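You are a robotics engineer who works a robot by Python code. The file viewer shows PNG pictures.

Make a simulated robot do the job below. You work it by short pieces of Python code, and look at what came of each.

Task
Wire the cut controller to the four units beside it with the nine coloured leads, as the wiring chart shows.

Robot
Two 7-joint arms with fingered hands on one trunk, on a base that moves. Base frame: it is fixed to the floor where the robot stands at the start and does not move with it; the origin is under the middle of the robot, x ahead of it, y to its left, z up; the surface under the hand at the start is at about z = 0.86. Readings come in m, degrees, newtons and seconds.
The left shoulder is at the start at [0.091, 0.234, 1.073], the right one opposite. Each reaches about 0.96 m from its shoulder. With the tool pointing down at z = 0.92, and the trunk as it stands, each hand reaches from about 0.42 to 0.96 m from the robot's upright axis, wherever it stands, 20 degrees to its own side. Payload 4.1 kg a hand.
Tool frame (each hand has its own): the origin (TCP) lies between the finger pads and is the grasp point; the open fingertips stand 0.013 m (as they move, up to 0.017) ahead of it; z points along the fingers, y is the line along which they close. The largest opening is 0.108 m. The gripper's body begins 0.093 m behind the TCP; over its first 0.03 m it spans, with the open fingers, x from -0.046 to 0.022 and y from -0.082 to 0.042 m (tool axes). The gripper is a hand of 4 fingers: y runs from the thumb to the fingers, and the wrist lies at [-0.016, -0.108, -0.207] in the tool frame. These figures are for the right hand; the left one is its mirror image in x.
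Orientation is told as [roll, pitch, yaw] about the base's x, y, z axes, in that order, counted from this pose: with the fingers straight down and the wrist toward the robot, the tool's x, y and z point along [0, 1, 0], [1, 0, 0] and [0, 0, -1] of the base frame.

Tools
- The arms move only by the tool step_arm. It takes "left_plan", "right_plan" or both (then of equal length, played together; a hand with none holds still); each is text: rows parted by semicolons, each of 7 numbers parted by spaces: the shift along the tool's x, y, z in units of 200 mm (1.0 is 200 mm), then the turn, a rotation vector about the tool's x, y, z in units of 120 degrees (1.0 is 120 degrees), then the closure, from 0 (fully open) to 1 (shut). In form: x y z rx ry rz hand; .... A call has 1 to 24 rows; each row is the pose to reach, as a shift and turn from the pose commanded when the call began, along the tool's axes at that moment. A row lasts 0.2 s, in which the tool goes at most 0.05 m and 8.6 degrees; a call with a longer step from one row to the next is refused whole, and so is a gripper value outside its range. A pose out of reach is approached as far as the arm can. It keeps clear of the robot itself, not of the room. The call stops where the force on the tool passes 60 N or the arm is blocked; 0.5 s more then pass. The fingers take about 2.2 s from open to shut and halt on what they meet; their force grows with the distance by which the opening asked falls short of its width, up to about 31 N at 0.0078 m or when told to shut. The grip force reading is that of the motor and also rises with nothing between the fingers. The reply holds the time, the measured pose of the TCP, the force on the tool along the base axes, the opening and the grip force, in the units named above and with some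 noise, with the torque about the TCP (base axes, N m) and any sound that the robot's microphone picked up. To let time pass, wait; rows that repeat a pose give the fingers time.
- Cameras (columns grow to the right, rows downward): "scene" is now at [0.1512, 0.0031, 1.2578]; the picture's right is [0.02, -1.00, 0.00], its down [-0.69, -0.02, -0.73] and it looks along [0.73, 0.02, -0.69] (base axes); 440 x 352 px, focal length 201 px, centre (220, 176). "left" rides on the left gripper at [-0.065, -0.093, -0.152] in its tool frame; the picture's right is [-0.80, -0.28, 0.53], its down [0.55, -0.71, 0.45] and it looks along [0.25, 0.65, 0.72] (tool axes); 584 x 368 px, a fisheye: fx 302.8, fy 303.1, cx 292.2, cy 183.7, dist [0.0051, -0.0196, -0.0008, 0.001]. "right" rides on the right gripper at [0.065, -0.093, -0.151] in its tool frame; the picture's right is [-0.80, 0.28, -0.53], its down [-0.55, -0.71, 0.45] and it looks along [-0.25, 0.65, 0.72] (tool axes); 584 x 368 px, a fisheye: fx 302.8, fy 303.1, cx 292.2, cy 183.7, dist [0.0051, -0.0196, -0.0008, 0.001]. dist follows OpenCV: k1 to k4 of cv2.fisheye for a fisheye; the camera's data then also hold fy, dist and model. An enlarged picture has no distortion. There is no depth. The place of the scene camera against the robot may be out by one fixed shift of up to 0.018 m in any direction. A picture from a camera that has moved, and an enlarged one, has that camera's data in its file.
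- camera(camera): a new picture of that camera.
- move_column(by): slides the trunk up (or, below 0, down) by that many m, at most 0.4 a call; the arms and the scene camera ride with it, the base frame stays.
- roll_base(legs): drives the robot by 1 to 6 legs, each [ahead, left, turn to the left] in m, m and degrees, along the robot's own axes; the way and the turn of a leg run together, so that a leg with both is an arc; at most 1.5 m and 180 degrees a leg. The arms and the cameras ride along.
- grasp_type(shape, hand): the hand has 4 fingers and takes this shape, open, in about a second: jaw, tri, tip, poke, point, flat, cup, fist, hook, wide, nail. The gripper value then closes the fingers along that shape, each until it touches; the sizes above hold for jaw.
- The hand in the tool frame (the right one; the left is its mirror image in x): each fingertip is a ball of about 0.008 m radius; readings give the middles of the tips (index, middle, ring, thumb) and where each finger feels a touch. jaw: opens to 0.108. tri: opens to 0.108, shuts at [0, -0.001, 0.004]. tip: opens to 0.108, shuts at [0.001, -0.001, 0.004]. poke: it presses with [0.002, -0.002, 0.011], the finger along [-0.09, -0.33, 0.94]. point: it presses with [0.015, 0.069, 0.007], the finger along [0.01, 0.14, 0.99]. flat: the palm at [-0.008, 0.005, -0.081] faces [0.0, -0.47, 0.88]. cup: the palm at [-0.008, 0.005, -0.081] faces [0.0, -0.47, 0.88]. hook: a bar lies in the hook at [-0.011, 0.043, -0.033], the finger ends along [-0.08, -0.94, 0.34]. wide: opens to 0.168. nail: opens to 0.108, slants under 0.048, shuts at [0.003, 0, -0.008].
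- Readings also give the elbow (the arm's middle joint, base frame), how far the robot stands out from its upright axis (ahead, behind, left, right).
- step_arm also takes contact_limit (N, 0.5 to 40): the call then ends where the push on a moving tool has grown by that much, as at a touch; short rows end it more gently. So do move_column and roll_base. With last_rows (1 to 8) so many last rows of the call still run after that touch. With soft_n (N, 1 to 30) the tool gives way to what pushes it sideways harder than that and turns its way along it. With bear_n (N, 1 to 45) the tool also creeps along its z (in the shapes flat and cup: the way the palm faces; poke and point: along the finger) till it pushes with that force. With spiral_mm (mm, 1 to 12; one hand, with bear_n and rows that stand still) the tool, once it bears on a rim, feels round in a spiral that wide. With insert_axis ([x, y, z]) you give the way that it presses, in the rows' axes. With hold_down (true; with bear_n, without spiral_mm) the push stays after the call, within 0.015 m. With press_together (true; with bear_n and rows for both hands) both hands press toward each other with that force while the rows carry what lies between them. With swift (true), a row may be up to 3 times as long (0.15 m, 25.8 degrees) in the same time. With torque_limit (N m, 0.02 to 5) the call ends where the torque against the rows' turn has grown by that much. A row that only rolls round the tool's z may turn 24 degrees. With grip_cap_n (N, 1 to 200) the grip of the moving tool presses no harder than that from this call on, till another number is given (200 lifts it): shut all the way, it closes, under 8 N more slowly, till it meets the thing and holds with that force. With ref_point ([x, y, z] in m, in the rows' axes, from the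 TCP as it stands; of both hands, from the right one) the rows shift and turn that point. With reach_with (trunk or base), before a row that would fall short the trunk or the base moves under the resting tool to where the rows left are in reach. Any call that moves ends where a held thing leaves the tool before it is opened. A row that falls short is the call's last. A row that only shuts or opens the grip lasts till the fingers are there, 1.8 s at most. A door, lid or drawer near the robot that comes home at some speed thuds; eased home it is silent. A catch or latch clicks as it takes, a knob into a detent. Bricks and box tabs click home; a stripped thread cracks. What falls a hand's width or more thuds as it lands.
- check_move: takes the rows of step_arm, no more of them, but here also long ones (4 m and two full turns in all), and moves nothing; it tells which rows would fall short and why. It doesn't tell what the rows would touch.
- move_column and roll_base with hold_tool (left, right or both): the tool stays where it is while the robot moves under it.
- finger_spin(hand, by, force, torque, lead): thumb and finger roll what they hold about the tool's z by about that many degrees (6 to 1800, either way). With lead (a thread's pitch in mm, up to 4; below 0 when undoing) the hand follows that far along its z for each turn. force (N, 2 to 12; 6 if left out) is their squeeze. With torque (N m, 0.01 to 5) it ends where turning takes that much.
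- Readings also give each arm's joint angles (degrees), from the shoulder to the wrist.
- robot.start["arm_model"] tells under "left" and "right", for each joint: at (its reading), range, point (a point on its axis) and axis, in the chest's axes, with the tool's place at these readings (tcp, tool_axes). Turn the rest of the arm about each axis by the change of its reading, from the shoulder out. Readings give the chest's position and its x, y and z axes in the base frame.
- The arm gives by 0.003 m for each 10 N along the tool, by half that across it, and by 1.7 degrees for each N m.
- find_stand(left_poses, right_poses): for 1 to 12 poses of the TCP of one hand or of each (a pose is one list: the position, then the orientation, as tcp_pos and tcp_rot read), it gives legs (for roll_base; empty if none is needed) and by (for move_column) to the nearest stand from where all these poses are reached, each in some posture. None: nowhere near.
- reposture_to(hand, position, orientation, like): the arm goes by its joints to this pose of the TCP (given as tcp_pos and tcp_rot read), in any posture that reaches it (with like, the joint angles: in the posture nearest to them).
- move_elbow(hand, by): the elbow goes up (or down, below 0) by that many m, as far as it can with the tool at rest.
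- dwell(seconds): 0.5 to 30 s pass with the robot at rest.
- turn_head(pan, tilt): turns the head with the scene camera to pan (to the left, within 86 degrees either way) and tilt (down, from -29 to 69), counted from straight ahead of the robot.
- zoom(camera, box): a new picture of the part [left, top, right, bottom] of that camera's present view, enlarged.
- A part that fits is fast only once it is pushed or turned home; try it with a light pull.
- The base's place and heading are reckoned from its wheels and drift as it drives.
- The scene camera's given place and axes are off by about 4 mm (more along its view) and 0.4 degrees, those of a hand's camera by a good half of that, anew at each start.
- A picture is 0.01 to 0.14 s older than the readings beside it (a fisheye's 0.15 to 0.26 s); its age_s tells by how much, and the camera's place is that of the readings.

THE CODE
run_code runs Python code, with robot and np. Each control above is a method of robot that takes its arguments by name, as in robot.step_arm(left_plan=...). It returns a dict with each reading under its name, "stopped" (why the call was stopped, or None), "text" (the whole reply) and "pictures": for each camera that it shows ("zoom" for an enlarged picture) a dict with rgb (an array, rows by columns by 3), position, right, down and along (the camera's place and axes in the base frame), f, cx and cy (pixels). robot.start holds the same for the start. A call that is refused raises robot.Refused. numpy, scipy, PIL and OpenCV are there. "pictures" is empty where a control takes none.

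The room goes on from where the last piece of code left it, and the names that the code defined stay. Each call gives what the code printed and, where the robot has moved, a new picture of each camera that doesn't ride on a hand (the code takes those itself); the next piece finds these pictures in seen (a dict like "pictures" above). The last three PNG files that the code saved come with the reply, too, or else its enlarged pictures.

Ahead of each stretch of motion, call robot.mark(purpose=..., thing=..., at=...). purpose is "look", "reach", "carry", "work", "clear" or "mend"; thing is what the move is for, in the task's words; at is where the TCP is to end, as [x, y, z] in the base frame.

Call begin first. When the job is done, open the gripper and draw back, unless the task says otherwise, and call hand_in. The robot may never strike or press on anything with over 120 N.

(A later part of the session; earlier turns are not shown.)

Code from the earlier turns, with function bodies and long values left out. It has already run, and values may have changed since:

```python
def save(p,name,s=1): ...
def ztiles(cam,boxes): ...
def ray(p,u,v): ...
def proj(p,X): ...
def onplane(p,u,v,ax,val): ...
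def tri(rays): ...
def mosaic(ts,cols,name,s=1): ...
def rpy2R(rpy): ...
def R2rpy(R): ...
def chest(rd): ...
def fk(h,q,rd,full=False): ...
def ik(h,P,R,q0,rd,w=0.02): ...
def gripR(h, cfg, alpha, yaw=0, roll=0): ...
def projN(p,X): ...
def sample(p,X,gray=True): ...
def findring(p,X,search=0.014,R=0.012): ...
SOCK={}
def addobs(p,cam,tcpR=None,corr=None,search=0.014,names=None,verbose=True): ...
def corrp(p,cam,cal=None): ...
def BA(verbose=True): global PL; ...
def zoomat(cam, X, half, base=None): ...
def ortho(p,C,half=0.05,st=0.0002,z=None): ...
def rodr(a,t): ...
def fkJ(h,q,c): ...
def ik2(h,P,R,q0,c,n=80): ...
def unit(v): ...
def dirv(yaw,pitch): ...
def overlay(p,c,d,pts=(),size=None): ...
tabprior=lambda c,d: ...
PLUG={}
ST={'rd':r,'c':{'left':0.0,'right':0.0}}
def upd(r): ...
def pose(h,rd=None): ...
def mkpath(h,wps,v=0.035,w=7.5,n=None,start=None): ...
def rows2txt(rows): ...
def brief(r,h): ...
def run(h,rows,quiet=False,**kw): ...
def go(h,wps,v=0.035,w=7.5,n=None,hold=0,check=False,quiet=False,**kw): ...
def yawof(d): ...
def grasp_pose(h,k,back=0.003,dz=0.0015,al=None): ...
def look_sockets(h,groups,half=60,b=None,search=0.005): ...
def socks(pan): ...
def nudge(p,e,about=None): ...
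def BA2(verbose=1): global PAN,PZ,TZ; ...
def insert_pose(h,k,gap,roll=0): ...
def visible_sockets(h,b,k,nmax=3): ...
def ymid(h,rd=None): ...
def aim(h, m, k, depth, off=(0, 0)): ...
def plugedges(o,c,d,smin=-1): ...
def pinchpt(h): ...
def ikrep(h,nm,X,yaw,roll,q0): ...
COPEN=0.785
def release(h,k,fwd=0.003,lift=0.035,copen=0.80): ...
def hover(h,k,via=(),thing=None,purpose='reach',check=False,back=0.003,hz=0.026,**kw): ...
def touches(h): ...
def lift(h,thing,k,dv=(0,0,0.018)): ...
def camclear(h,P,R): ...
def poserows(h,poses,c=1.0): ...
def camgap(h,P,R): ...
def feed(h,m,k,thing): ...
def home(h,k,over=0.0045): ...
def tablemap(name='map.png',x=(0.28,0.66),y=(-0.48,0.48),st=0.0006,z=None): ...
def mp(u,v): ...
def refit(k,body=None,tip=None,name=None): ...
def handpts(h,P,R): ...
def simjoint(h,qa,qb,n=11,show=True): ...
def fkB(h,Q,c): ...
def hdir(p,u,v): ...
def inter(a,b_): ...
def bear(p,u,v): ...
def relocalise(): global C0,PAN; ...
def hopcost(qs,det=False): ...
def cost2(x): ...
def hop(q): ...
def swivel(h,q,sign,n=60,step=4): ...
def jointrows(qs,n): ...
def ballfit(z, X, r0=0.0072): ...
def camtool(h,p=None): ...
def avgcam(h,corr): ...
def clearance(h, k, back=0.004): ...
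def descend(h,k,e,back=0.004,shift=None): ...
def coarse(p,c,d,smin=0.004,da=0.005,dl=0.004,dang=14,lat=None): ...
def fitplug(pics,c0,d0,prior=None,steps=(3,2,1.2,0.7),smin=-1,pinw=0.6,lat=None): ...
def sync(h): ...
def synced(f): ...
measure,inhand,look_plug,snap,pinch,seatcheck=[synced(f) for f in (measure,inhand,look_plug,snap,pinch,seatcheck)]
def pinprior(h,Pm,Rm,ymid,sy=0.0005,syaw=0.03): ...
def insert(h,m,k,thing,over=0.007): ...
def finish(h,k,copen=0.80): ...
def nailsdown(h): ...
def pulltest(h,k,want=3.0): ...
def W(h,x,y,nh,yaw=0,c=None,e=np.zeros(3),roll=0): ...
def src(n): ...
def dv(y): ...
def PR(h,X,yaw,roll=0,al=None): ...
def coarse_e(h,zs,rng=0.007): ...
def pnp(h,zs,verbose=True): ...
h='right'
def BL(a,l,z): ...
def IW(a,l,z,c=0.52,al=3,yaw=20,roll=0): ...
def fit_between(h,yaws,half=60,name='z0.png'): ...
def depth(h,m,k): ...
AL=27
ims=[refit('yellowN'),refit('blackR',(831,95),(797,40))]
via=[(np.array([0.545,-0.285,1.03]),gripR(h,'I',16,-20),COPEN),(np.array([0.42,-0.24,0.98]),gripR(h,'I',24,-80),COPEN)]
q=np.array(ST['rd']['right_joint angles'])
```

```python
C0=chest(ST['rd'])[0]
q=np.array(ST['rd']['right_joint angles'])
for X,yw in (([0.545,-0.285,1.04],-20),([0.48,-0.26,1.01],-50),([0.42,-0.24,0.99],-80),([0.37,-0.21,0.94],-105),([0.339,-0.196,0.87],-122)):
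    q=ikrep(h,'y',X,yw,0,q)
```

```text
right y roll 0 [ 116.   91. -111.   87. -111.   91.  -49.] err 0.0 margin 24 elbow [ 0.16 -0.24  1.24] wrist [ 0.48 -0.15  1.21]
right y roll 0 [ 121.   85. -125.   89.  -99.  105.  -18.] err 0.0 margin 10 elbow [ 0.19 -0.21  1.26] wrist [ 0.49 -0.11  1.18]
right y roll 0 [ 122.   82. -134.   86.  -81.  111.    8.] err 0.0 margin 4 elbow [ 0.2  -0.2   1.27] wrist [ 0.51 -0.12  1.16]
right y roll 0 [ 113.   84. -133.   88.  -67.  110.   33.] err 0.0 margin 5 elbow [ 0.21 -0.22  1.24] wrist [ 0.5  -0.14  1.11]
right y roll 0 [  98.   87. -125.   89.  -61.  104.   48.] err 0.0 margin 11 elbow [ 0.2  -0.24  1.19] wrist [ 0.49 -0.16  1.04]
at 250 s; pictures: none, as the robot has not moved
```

```python
r=hover(h,'yellowN',via=via,thing='yellow plug',back=0.005)
e,b=look_plug(h,'yellowN',name='z0.png',usepnp=False); save(b,'z1.png',1.5)
```

```text
right t 254.4 stop None pos [0.3346, -0.1948, 0.8886] rot [27.3, -0.3, 148.1] F [-0.5, 0.8, -1.0] T [0.02, -0.02, 0.0] gap 0.0242 grip 0.0
   q [106.1, 87.3, -130.9, 90.2, -58.8, 105.2, 48.1] elbow [0.1928, -0.2353, 1.2097]
   | left_mean force: [-0.38, -0.14, 0.37]
   | right_mean force: [0.04, -0.31, -0.42]
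   | right joints allow a turn about the tool's z of: [120.0, -220.0]
settled by [ 0.6 -1.   1.9]
yellowN moved mm [-0.  -2.9  0.1] yaw -121.9 -> -123.3 n 37
at 254 s; pictures: scene, z0.png, z1.png
```

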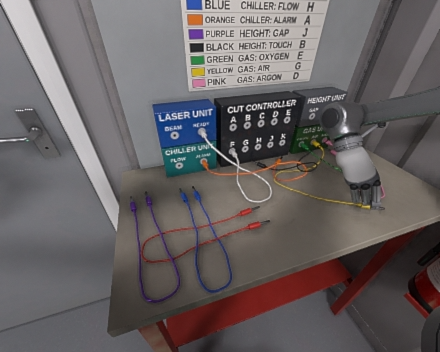

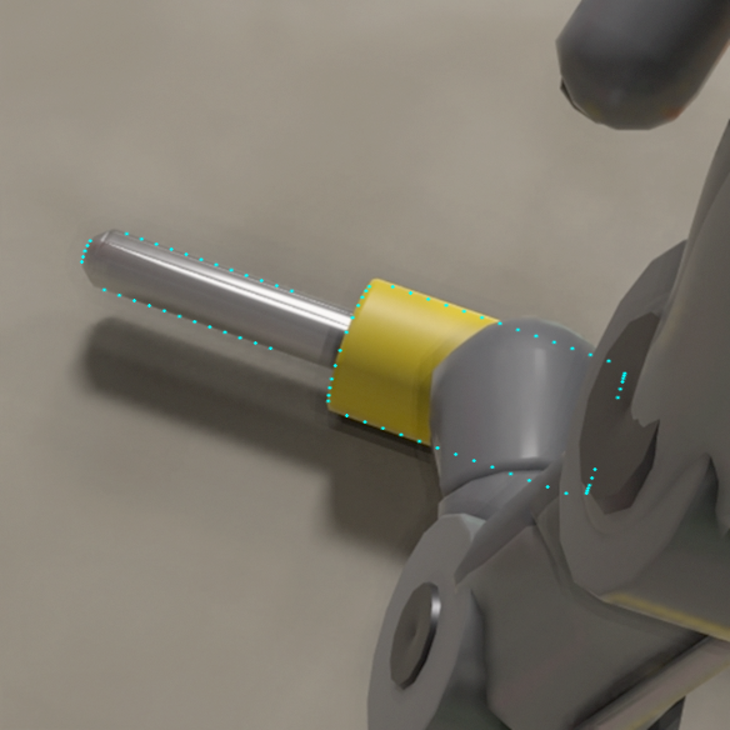

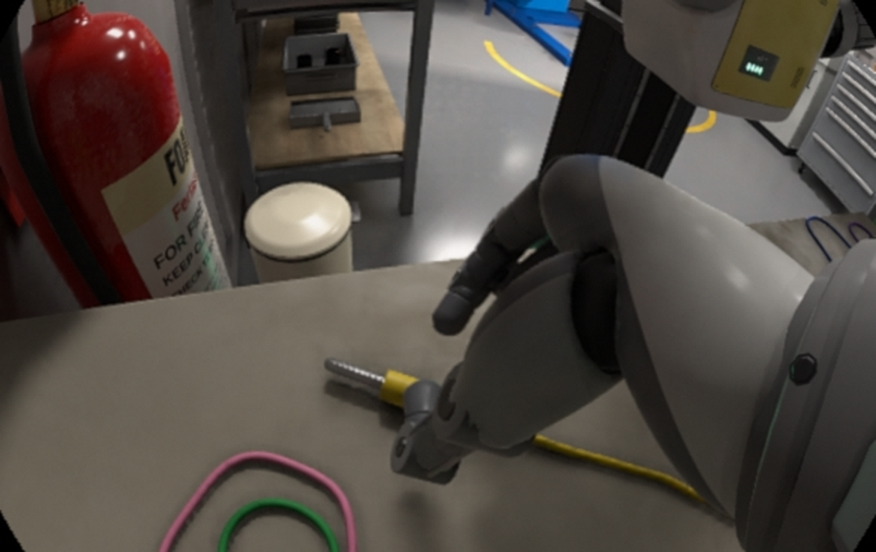

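```python
E0=np.array([0,0,-0.0012,0,0,0])
r=descend(h,'yellowN',E0,back=0.006); print(nailsdown(h))
if nailsdown(h):
    r=pinch(h); lift(h,'yellow plug','G')
else: snap(h,'z0.png')
```

```text
shift 0.0 mm
xy error [ 0.7 -1.   0. ]
right t 257.1 stop None pos [0.3382, -0.1981, 0.8627] rot [27.2, 0.0, 146.5] F [0.2, 0.3, 1.5] T [-0.01, -0.03, 0.02] gap 0.0245 grip 0.1
   q [102.4, 86.0, -130.9, 88.4, -58.3, 101.7, 47.8] elbow [0.2005, -0.2328, 1.2036]
   | left_mean force: [-0.26, 0.0, 0.23]
   | right_mean force: [0.24, -0.3, 1.7]
   | right_touch: [-, -, -, [-0.0047, -0.0134, -0.001]]
   | right joints allow a turn about the tool's z of: [120.0, -220.0]
True
settled by [-0.2 -1.8 -0.7]
before pinch: centre ahead 5.4 mm, lateral 0.5, yaw diff 0.1, n 45
right t 258.8 stop None pos [0.3369, -0.2004, 0.8597] rot [27.2, -0.1, 146.4] F [0.0, 0.4, 2.8] T [-0.02, -0.05, -0.01] gap 0.0111 grip 5.0
   q [102.3, 86.1, -130.9, 88.4, -58.4, 101.7, 47.6] elbow [0.2004, -0.2348, 1.2036]
   | left_mean force: [-0.19, 0.19, 0.02]
   | right_mean force: [0.21, 0.31, 3.27]
   | right_touch: [[0.0016, 0.0075, -0.0067], -, -, [-0.0003, -0.0076, -0.0061]]
   | right joints allow a turn about the tool's z of: [120.0, -220.0]
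right t 260.0 stop None pos [0.3366, -0.2009, 0.8766] rot [27.1, 0.0, 146.5] F [-1.0, 0.4, -0.1] T [0.0, 0.0, 0.01] gap 0.0083 grip 11.8
   q [104.0, 87.2, -130.2, 88.6, -58.6, 104.1, 48.0] elbow [0.1945, -0.2385, 1.2072]
   | right_touch: [[0.0021, 0.0075, -0.0066], -, -, [0.0007, -0.0066, -0.0078]]
   | right joints allow a turn about the tool's z of: [120.0, -220.0]
settled by [0.5 0.8 2.9]
held: ahead of pinch 3.6, below 2.2 mm, alpha 28.3, yaw -1.0, n 38 tips [ 0.003   0.012  -0.0086] [ 0.0015 -0.0119 -0.0079]
at 260 s; pictures: scene, z1.png, z0.png
```

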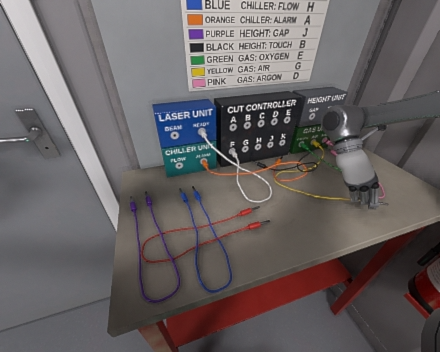

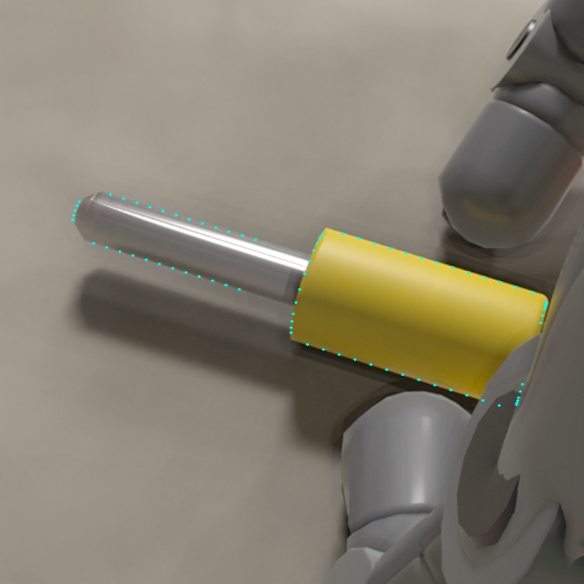

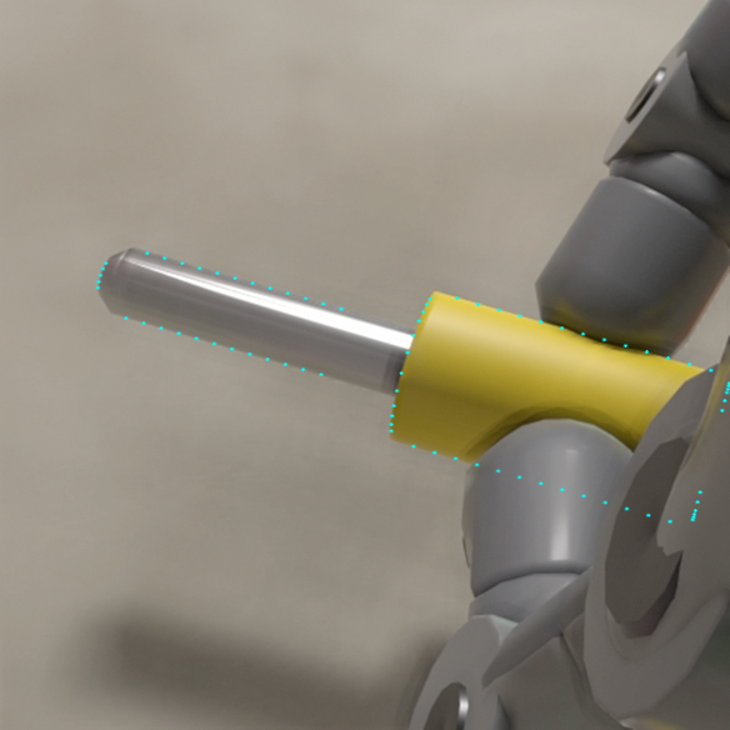

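```python
PLUG.pop('yellowN',None); sync(h)
P,R=insert_pose(h,'G',0.008,roll=20); print(P,R2rpy(R))
wp=[(np.array([0.365,-0.165,0.935]),gripR(h,'I',AL,-98,3),1.0),(np.array([0.455,-0.06,0.965]),gripR(h,'I',AL,-42,12),1.0),(P+[-0.022,-0.008,0.035],R,1.0),(P,R,1.0)]
rows=go(h,wp,v=0.024,hold=2,check=True); camclear(h,P+[0.038,0,0],R)
r=go(h,wp,v=0.024,hold=2)
m=measure(h,'G'); camclear(h,*aim(h,m,'G',0.03))
s=zoomat('scene',np.array([0.54,-0.03,0.90]),42); save(s,'z2.png',2.4)
```

```text
[0.5847 0.0319 0.9152] [ 27.8945  20.0082 -91.1122]
23 rows: every row is in reach
right fingertips at the last pose, as now bent (base frame): [[0.582, 0.019, 0.918], [0.546, 0.018, 0.964], [0.526, 0.021, 0.963], [0.581, 0.041, 0.927]]
camera housing: gap to panel 14.8 mm, lowest z 1.095, optical centre gap 28.4
right t 265.8 stop None pos [0.5838, 0.032, 0.9153] rot [28.2, 20.1, -90.8] F [-0.7, 0.4, -0.7] T [0.04, 0.0, 0.03] gap 0.0083 grip 11.5
   q [111.3, 71.1, -111.3, 105.7, -98.8, 71.7, -18.9] elbow [0.2752, -0.1576, 1.2487]
   | left_mean force: [-0.21, -0.03, -0.13]
   | right_mean force: [0.01, -0.06, -0.01]
   | right_touch: [[0.0022, 0.0074, -0.0062], -, -, [0.0014, -0.0056, -0.0081]]
   | right joints allow a turn about the tool's z of: [360.0, -210.0]
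settled by [-1.1 -1.5  0.5]
coarse [-0.   1.5 -3. ]
pnp [('G', 72), ('H', 72), ('B', 72), ('J', 72), ('K', 49)] [-0.95  2.08 -1.33  1.36 -1.52  3.83] res 0.3
tool (array([ 0.0039, -0.0002, -0.0037]), array([ 0.8751, -0.0301,  0.4831])) n 46 | tip-socket mm [-10.99   2.04  -1.72] yaw,pitch 1.24 -0.01
camera housing: gap to panel 14.2 mm, lowest z 1.098, optical centre gap 27.7
at 266 s; pictures: scene, z0.png, z2.png
```

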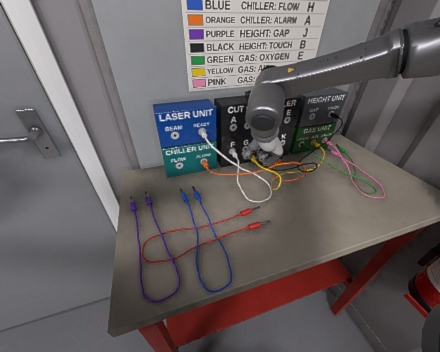

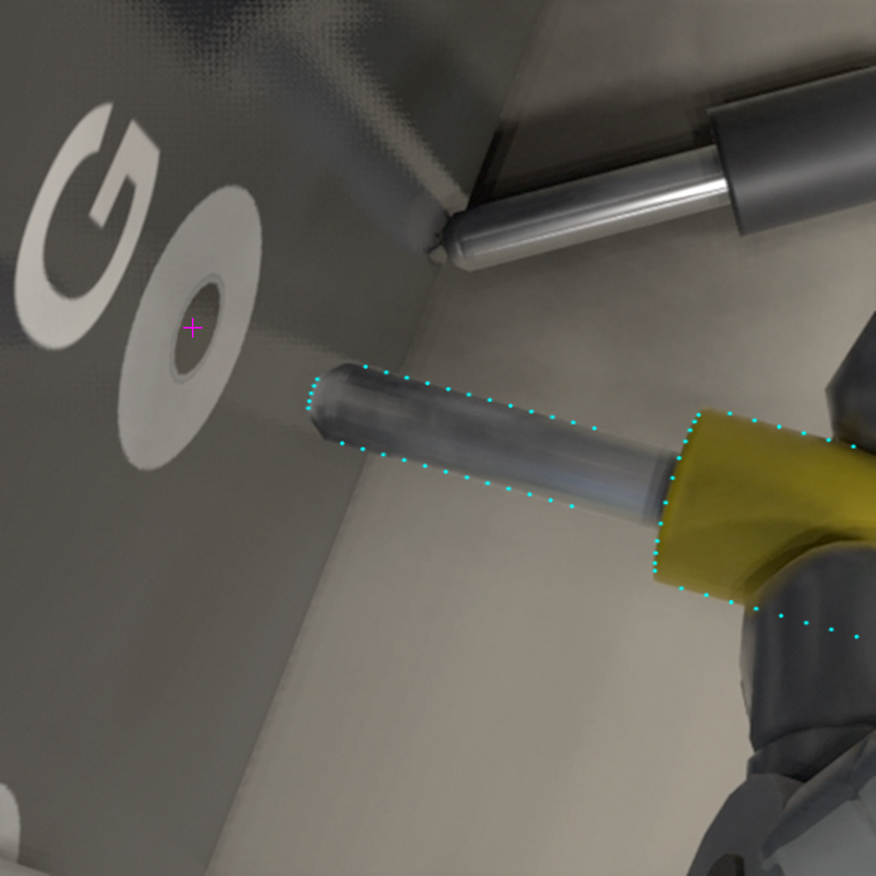

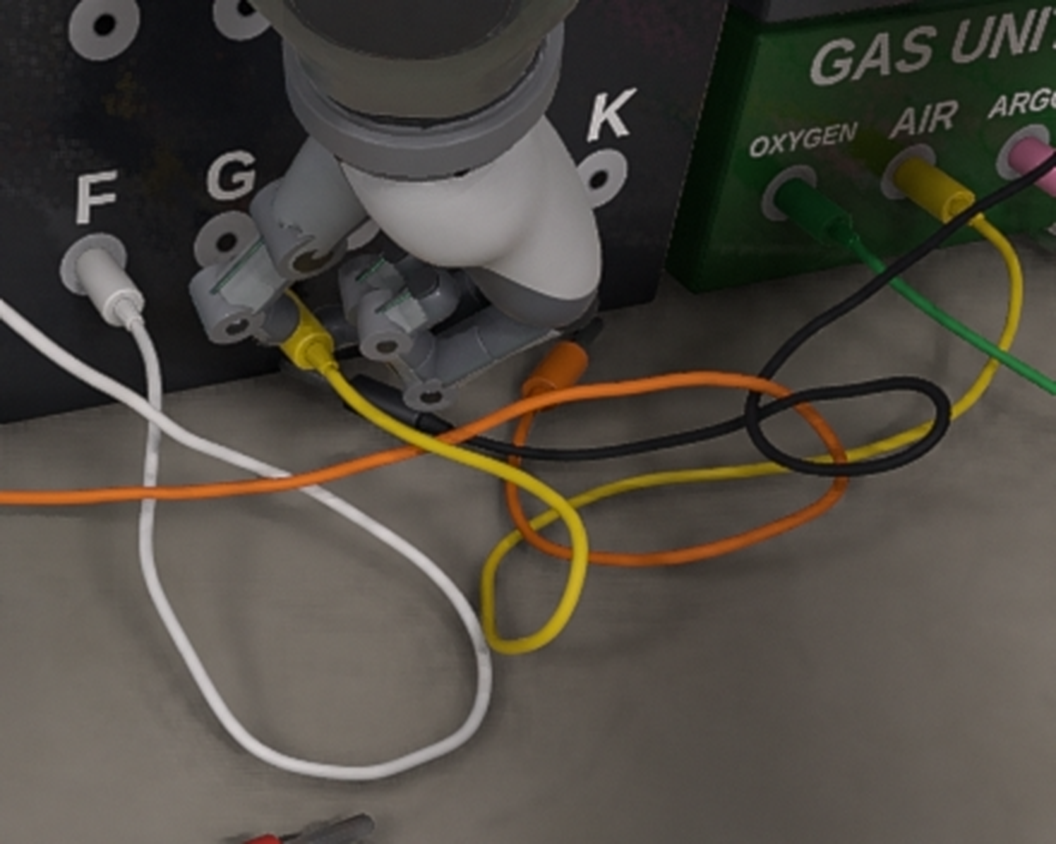

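```python
ok=insert(h,m,'G','yellow plug'); print(ok); depth(h,m,'G')
s=zoomat('scene',SOCK['G']-[0.02,0,0],20); save(s,'z2.png',2)
```

```text
right t 268.1 stop None pos [0.6072, 0.0305, 0.9174] rot [28.1, 20.0, -91.9] F [-1.9, 0.5, 0.1] T [-0.01, -0.03, 0.02] gap 0.0077 grip 19.3
   q [110.3, 69.0, -110.6, 100.8, -97.6, 71.7, -20.9] elbow [0.2849, -0.1512, 1.2471]
   | right_touch: [[0.0019, 0.0071, -0.0054], -, -, [0.0009, -0.006, -0.0078]]
   | right joints allow a turn about the tool's z of: [360.0, -220.0]
depth by readings 13.5 mm
lean 0.0 cam gap 50.0
right t 270.7 stop stopped in row 10 (right hand): the force on the tool changed by as much as was asked; the commanded pose now lies on the row's line, as far along as the tool got pos [0.6258, 0.0316, 0.9152] rot [27.9, 19.9, -91.9] F [-4.9, 0.2, 0.7] T [0.03, -0.05, 0.0] gap 0.0078 grip 26.2
   q [109.0, 67.1, -109.9, 96.5, -97.0, 71.3, -23.4] elbow [0.2958, -0.1445, 1.2392]
   | right_touch: [[0.0015, 0.0069, -0.0069], -, -, [0.0021, -0.0068, -0.006]]
   | right joints allow a turn about the tool's z of: [360.0, -220.0]
   | heard: snap
   | stopped in row 10 (right hand): the force on the tool changed by as much as was asked; the commanded pose now lies on the row's line, as far along as the tool got
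settled by [ 0.3 -1.4  2.5]
True
depth est [32.4  0.8 -0.1]
at 271 s; pictures: scene, z0.png, z2.png
```

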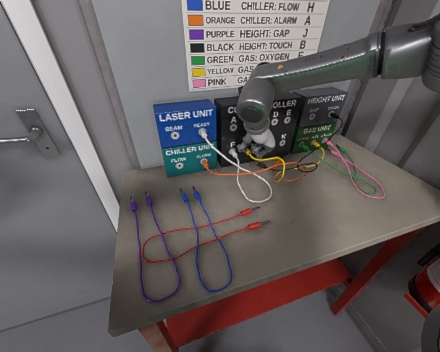

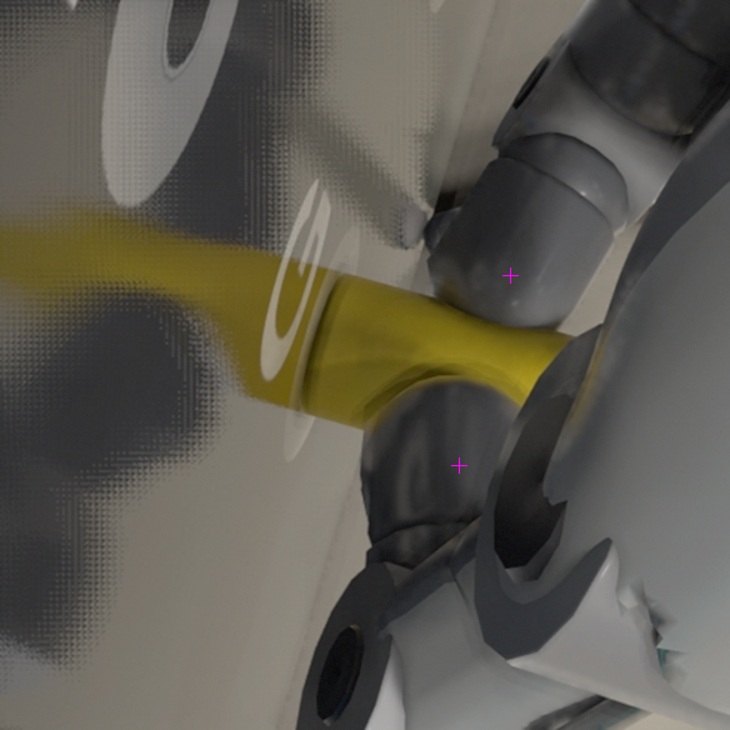

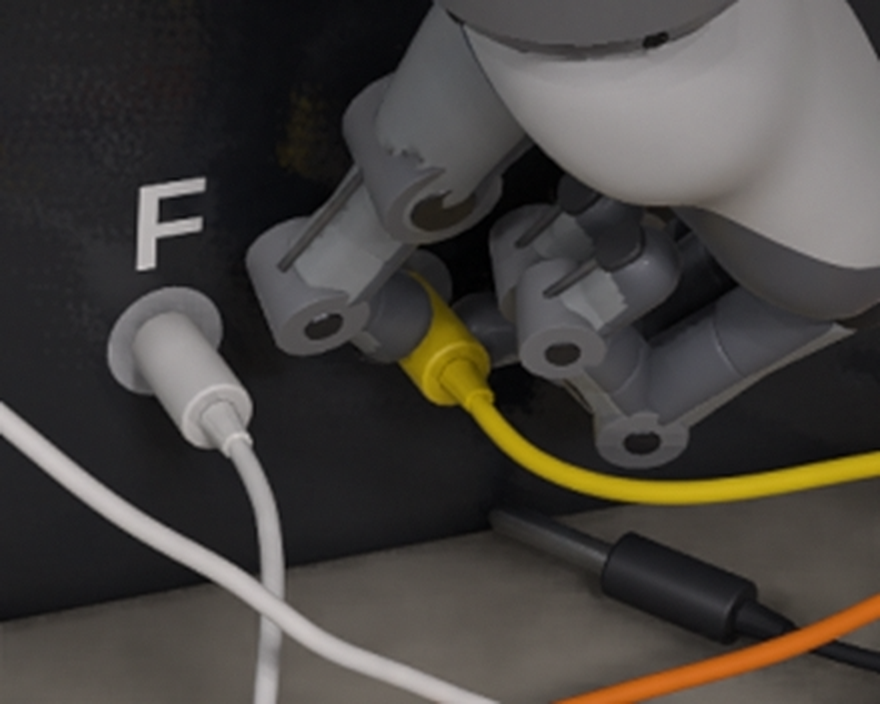

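```python
print(finish(h,'G',copen=0.81))
sync(h); bH=robot.camera(camera=h)['pictures'][h]; save(bH,'z1.png',2)
sS=zoomat('scene',np.array([0.56,-0.04,0.89]),32); save(sS,'z2.png',2.4)
ims=[refit('blackR')]; mosaic(ims,1,'z0.png',1.6)
```

```text
right t 272.4 stop None pos [0.6251, 0.0315, 0.9155] rot [27.9, 19.9, -91.9] F [3.1, -0.5, 1.2] T [0.03, 0.05, 0.04] gap 0.007 grip 26.2
   q [109.1, 67.3, -109.8, 96.9, -97.0, 71.4, -23.2] elbow [0.2952, -0.1425, 1.2412]
   | left_mean force: [0.09, -0.33, 0.1]
   | right_mean force: [2.83, 0.04, 0.72]
   | right_touch: [[0.0016, 0.0069, -0.0064], -, -, [0.0021, -0.0062, -0.0071]]
   | right joints allow a turn about the tool's z of: [360.0, -220.0]
settled by [-0.1 -1.6  2.3]
pull 2.8 N
right t 275.1 stop None pos [0.5948, 0.0224, 0.9451] rot [27.9, 19.9, -91.9] F [0.5, -0.5, -1.1] T [0.0, 0.0, -0.02] gap 0.0218 grip 0.0
   q [112.3, 72.3, -109.1, 102.2, -96.2, 74.5, -23.5] elbow [0.2699, -0.166, 1.2535]
   | right joints allow a turn about the tool's z of: [360.0, -210.0]
True
settled by [ 0.7 -3.2  1.3]
blackR [ 0.6001 -0.0182  0.8681] 36.5 48 shift [-0.1 -0.   0. ]
at 275 s; pictures: scene, z1.png, z2.png, z0.png
```

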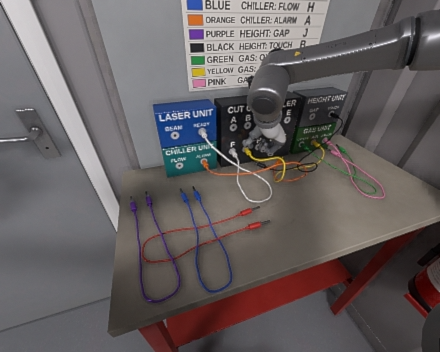

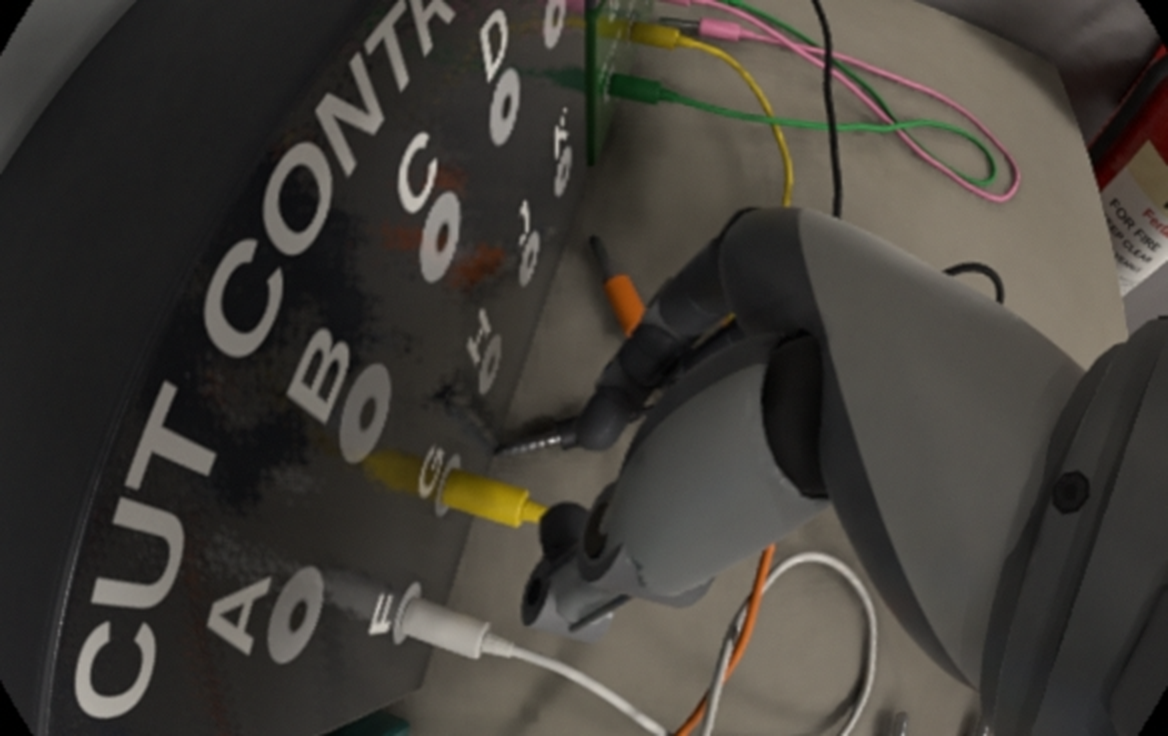

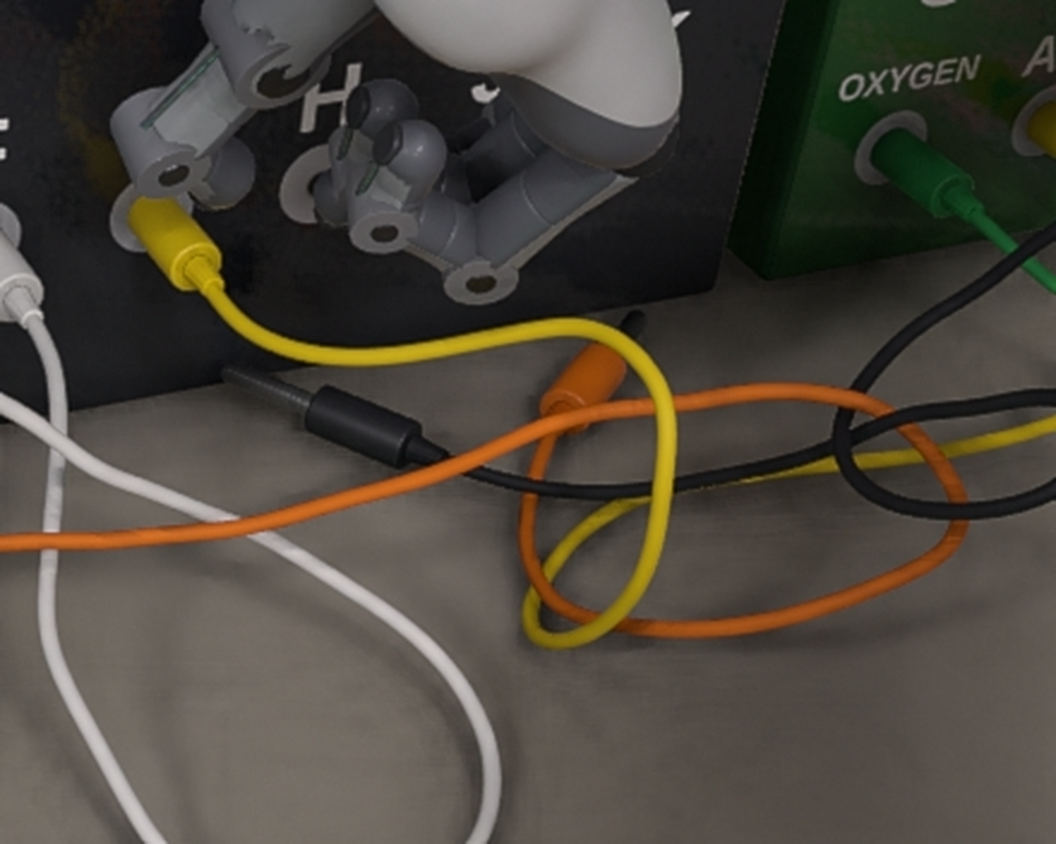

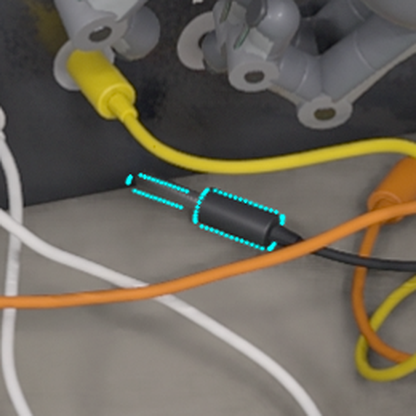

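```python
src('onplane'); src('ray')
pc=corrp(sS,'scene')
def onz(pc,u,v,z):
    d=pc['along']+pc['right']*(u-pc['cx'])/pc['f']+pc['down']*(v-pc['cy'])/pc['f']; return pc['position']+d*(z-pc['position'][2])/d[2]
for nm,pts in (('yellow',[(215,292),(260,335),(340,357),(450,345),(560,327),(630,355),(665,420),(660,520),(620,610),(560,640)]),('orange',[(230,527),(400,482),(550,425),(670,402),(800,390)])):
    for u,v in pts: print(nm,[np.round(onz(pc,u/2.4,v/2.4,z),3) for z in (0.89,0.92,0.94)])
print(pc['position'])
```

```text
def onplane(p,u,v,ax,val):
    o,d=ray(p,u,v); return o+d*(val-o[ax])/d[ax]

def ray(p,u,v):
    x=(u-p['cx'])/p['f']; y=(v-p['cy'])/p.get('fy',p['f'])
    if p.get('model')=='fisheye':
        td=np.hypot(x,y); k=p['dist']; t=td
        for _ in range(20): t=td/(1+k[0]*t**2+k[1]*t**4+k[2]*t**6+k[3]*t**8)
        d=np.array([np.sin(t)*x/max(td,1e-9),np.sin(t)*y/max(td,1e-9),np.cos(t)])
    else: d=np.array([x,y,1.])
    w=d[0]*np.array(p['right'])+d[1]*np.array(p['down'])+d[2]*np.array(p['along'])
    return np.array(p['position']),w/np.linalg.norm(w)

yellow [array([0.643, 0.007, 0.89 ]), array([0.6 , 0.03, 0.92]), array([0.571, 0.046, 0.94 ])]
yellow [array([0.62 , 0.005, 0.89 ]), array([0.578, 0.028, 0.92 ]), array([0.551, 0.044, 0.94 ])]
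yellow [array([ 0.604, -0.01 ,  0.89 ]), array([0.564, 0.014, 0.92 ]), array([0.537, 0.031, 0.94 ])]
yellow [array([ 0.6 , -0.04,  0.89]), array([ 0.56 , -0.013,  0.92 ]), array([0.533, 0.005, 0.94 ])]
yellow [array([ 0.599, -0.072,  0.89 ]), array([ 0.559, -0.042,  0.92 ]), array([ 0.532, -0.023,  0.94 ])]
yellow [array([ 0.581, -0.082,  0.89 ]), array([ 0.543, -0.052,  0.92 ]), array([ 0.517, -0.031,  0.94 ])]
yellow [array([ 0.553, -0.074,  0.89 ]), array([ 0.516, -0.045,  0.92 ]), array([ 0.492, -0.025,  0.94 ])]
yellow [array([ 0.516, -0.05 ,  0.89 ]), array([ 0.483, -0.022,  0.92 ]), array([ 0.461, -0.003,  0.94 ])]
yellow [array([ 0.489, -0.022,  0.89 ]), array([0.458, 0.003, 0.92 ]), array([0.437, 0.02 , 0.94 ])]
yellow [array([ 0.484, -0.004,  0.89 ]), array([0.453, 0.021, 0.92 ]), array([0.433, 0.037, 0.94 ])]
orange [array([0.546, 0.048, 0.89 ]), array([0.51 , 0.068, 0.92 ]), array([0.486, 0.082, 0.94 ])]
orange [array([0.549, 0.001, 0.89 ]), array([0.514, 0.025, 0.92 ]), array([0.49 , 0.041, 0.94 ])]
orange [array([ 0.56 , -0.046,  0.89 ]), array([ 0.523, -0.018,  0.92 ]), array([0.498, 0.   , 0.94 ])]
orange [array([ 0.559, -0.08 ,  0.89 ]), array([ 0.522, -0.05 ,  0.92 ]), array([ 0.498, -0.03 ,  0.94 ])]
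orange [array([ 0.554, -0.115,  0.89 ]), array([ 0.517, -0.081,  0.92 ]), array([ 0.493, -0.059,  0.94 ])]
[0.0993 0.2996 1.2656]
at 275 s; pictures: none, as the robot has not moved
```

```python
sync(h)
def WP(X,yaw,al,roll=0,c=COPEN):
    R=gripR(h,'I',al,yaw,roll); return (np.array(X)-R@pinchpt(h),R,c)
wp=[WP([0.600,-0.018,0.952],6,22,9),WP([0.604,-0.036,0.935],13,16),WP([0.602,-0.033,0.908],19,14),WP([0.598,-0.026,0.892],27,13)]
for w in wp: camclear(h,*w[:2])
AL=13
robot.mark(purpose='reach',thing='black plug',at=grasp_pose(h,'blackR',back=0.005,dz=0.002)[0].tolist())
r=go(h,wp,v=0.016,hold=2)
e,b=look_plug(h,'blackR',name='z0.png'); save(b,'z1.png',2)
sS=zoomat('scene',np.array([0.57,-0.03,0.89]),32); save(sS,'z2.png',2.4)
```

```text
camera housing: gap to panel 25.4 mm, lowest z 1.112, optical centre gap 40.1
camera housing: gap to panel 18.6 mm, lowest z 1.079, optical centre gap 34.1
camera housing: gap to panel 25.2 mm, lowest z 1.051, optical centre gap 40.8
camera housing: gap to panel 40.0 mm, lowest z 1.035, optical centre gap 55.7
right t 277.5 stop None pos [0.5981, -0.0236, 0.8817] rot [12.9, 0.0, -63.3] F [0.0, 1.0, 0.0] T [0.0, 0.0, -0.01] gap 0.0233 grip 0.0
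   q [109.9, 70.2, -115.7, 101.5, -108.8, 70.3, -55.8] elbow [0.2805, -0.16, 1.2393]
   | left_mean force: [0.1, 0.02, -0.03]
   | right_mean force: [0.3, 0.15, 0.36]
   | right joints allow a turn about the tool's z of: [270.0, -70.0]
settled by [ 1.4 -1.3  2.3]
coarse [-2.5 -2.  -3. ]
pnp [('H', 72), ('J', 72), ('K', 72), ('J', 49), ('K', 72)] [-2.81 -1.25 -2.37  1.08  0.09  1.62] res 0.6
blackR moved mm [ 0.2 -0.9  0.1] yaw 36.5 -> 32.1 n 39
at 278 s; pictures: scene, z0.png, z1.png, z2.png
```

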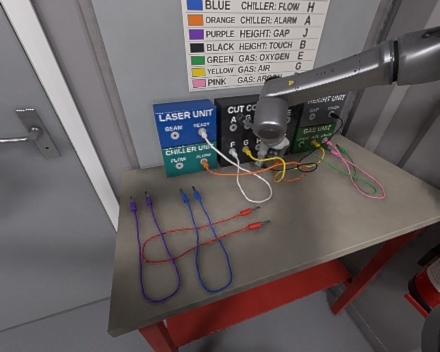

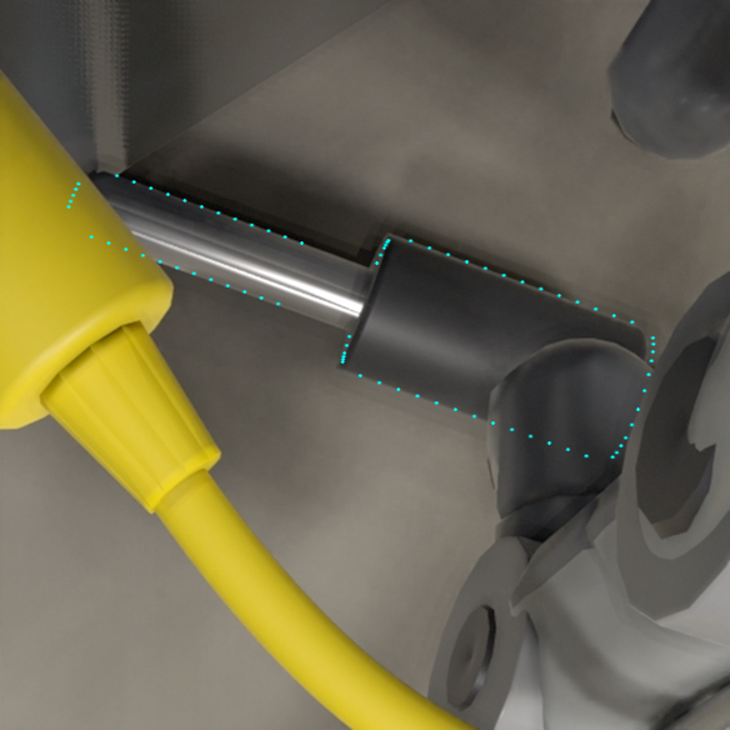

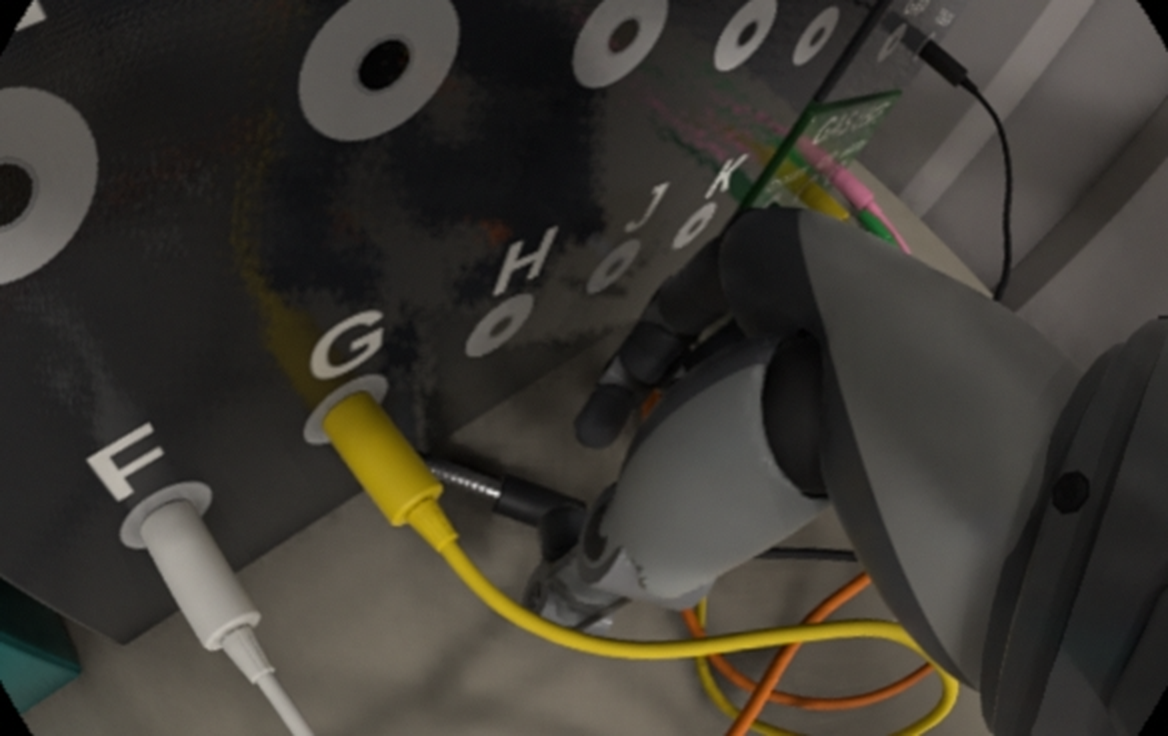

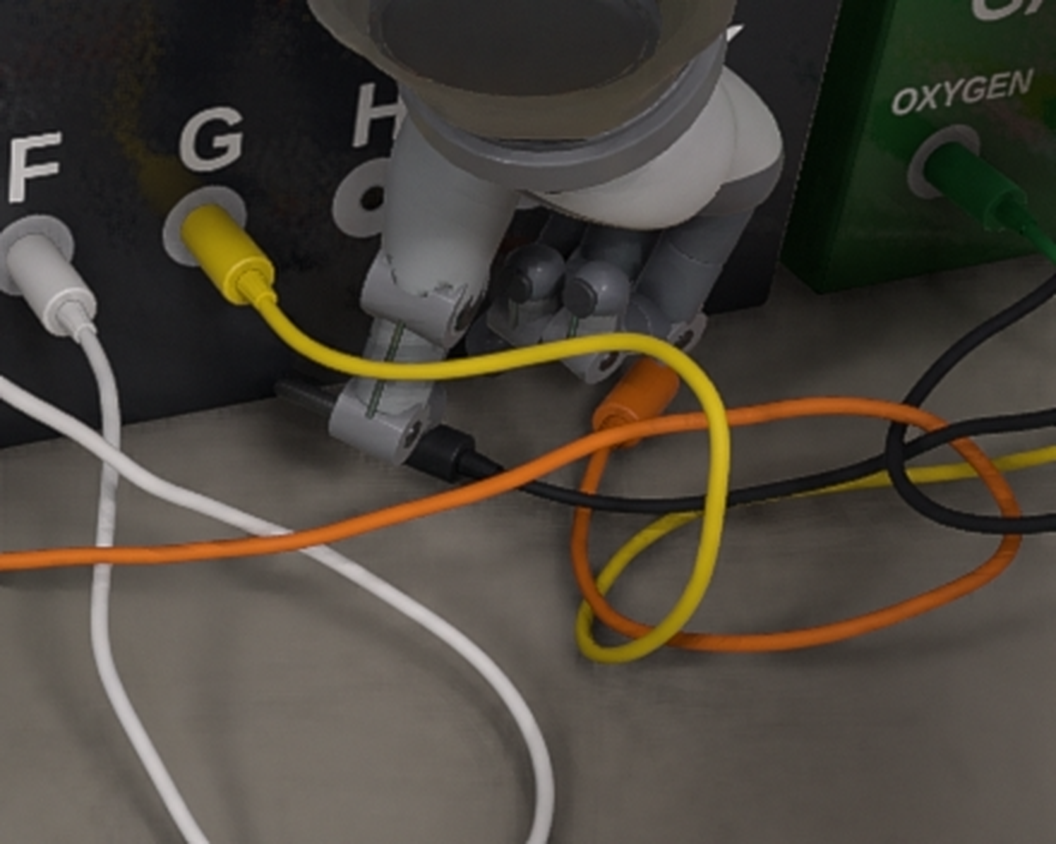

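```python
AL=16
r=descend(h,'blackR',e,back=0.0055,shift=0.012); print(nailsdown(h))
fit_between(h,(25,35))
sS=zoomat('scene',np.array([0.57,-0.03,0.89]),32); save(sS,'z2.png',2.4)
```

```text
shift 12.0 mm
xy error [ 2.  -0.7  0. ]
right t 280.5 stop None pos [0.5935, -0.0096, 0.86] rot [16.0, 0.1, -57.6] F [-1.6, -0.8, 1.9] T [-0.02, 0.02, 0.0] gap 0.0236 grip 0.2
   q [107.5, 71.2, -115.2, 105.7, -114.6, 65.5, -53.1] elbow [0.2812, -0.1685, 1.2315]
   | left_mean force: [0.23, -0.23, -0.05]
   | right_mean force: [-0.13, -0.15, 0.22]
   | right_touch: [[-0.0029, 0.015, 0.0004], -, -, [-0.0055, -0.0139, -0.0013]]
   | right joints allow a turn about the tool's z of: [360.0, -80.0]
True
settled by [ 0.2 -1.2  1.2]
ahead 9.4 lateral 4.0 yaw 32.5 (hand 32.2) n 42
at 281 s; pictures: scene, z0.png, z2.png
```

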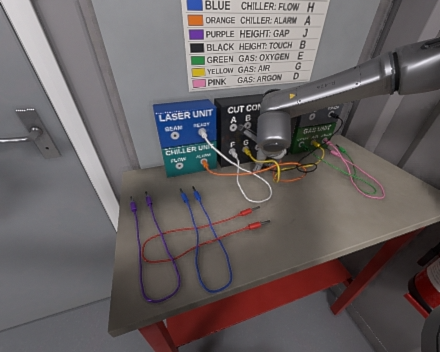

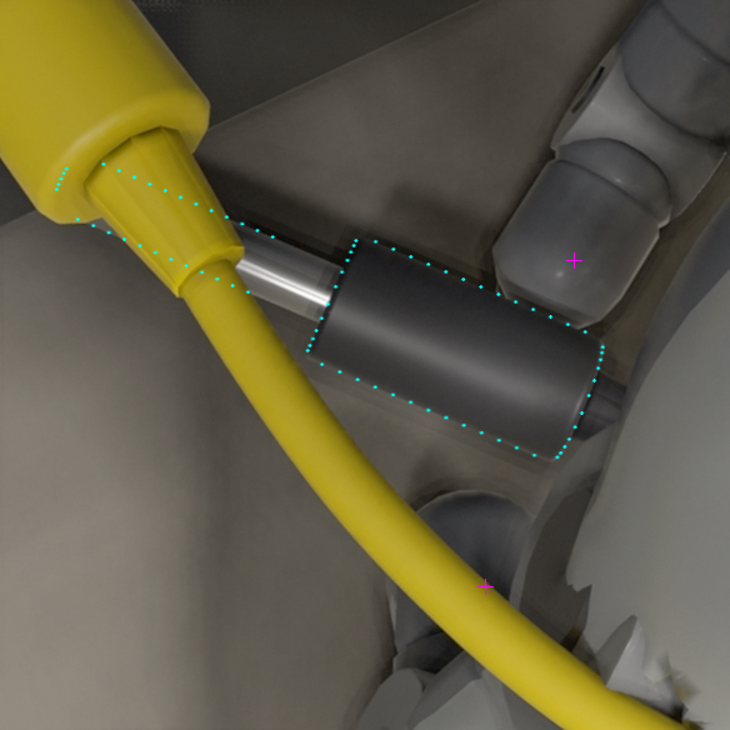

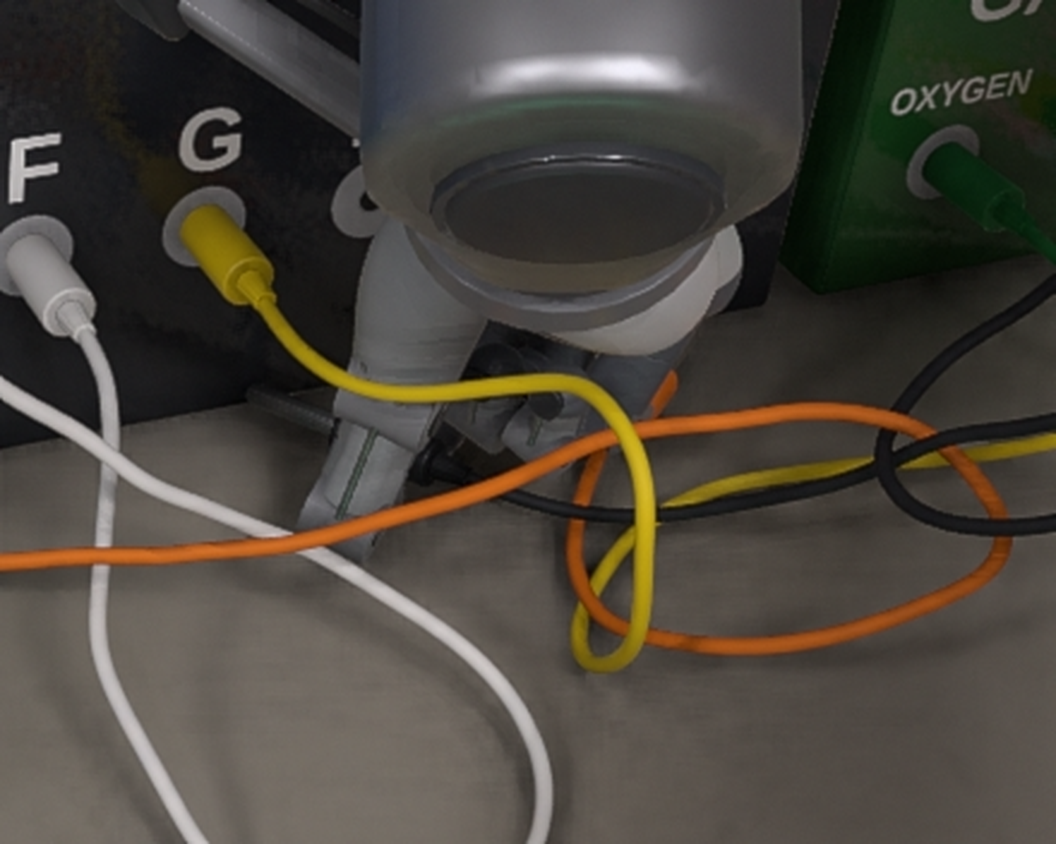

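```python
r=pinch(h,want=0.0056)
sync(h); Pm,Rm=pose(h); pp=Pm+Rm@pinchpt(h); print(pp)
robot.mark(purpose='carry',thing='black plug',at=(SOCK['B']-[0.05,0,0.006]).tolist())
r=go(h,[(Pm+[-0.002,-0.001,0.007],Rm,1.0),PR(h,[0.590,-0.018,0.890],24),PR(h,[0.586,-0.028,0.915],11)],v=0.011,hold=1,grip_cap_n=26)
inhand(h,'z0.png',first=True)
sS=zoomat('scene',np.array([0.56,-0.03,0.90]),36); save(sS,'z2.png',2.4)
```

```text
before pinch: centre ahead 7.0 mm, lateral 5.2, yaw diff 0.3, n 35
right t 282.2 stop None pos [0.5949, -0.009, 0.8607] rot [16.0, 0.0, -57.6] F [0.9, -0.7, 3.2] T [0.01, -0.02, 0.0] gap 0.01 grip 4.6
   q [107.4, 71.0, -115.1, 105.5, -114.7, 65.5, -53.0] elbow [0.2794, -0.1668, 1.2333]
   | left_mean force: [0.15, 0.01, -0.09]
   | right_mean force: [0.18, -0.58, 2.66]
   | right_touch: [[0.0014, 0.0076, -0.0054], -, -, [0.001, -0.0072, -0.0072]]
   | right joints allow a turn about the tool's z of: [360.0, -80.0]
settled by [ 0.1 -1.8  1.4]
[ 0.5939 -0.0104  0.8702]
right t 284.1 stop None pos [0.5878, -0.0266, 0.9041] rot [16.2, -0.4, -78.9] F [0.3, -0.1, 0.4] T [-0.02, 0.0, 0.0] gap 0.0087 grip 12.1
   q [110.8, 68.9, -113.6, 101.6, -106.1, 80.7, -41.7] elbow [0.285, -0.1513, 1.2472]
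   | right_touch: [[0.0033, 0.0073, -0.0069], -, -, [0.0017, -0.006, -0.0077]]
   | right joints allow a turn about the tool's z of: [250.0, -90.0]
settled by [ 0.9 -1.9  0.7]
held: ahead of pinch 7.8, below 1.9 mm, alpha 17.1, yaw -2.8, n 51 tips [ 0.0036  0.0119 -0.0064] [ 0.0022 -0.0114 -0.0089]
at 284 s; pictures: scene, z1.png, z0.png, z2.png
```

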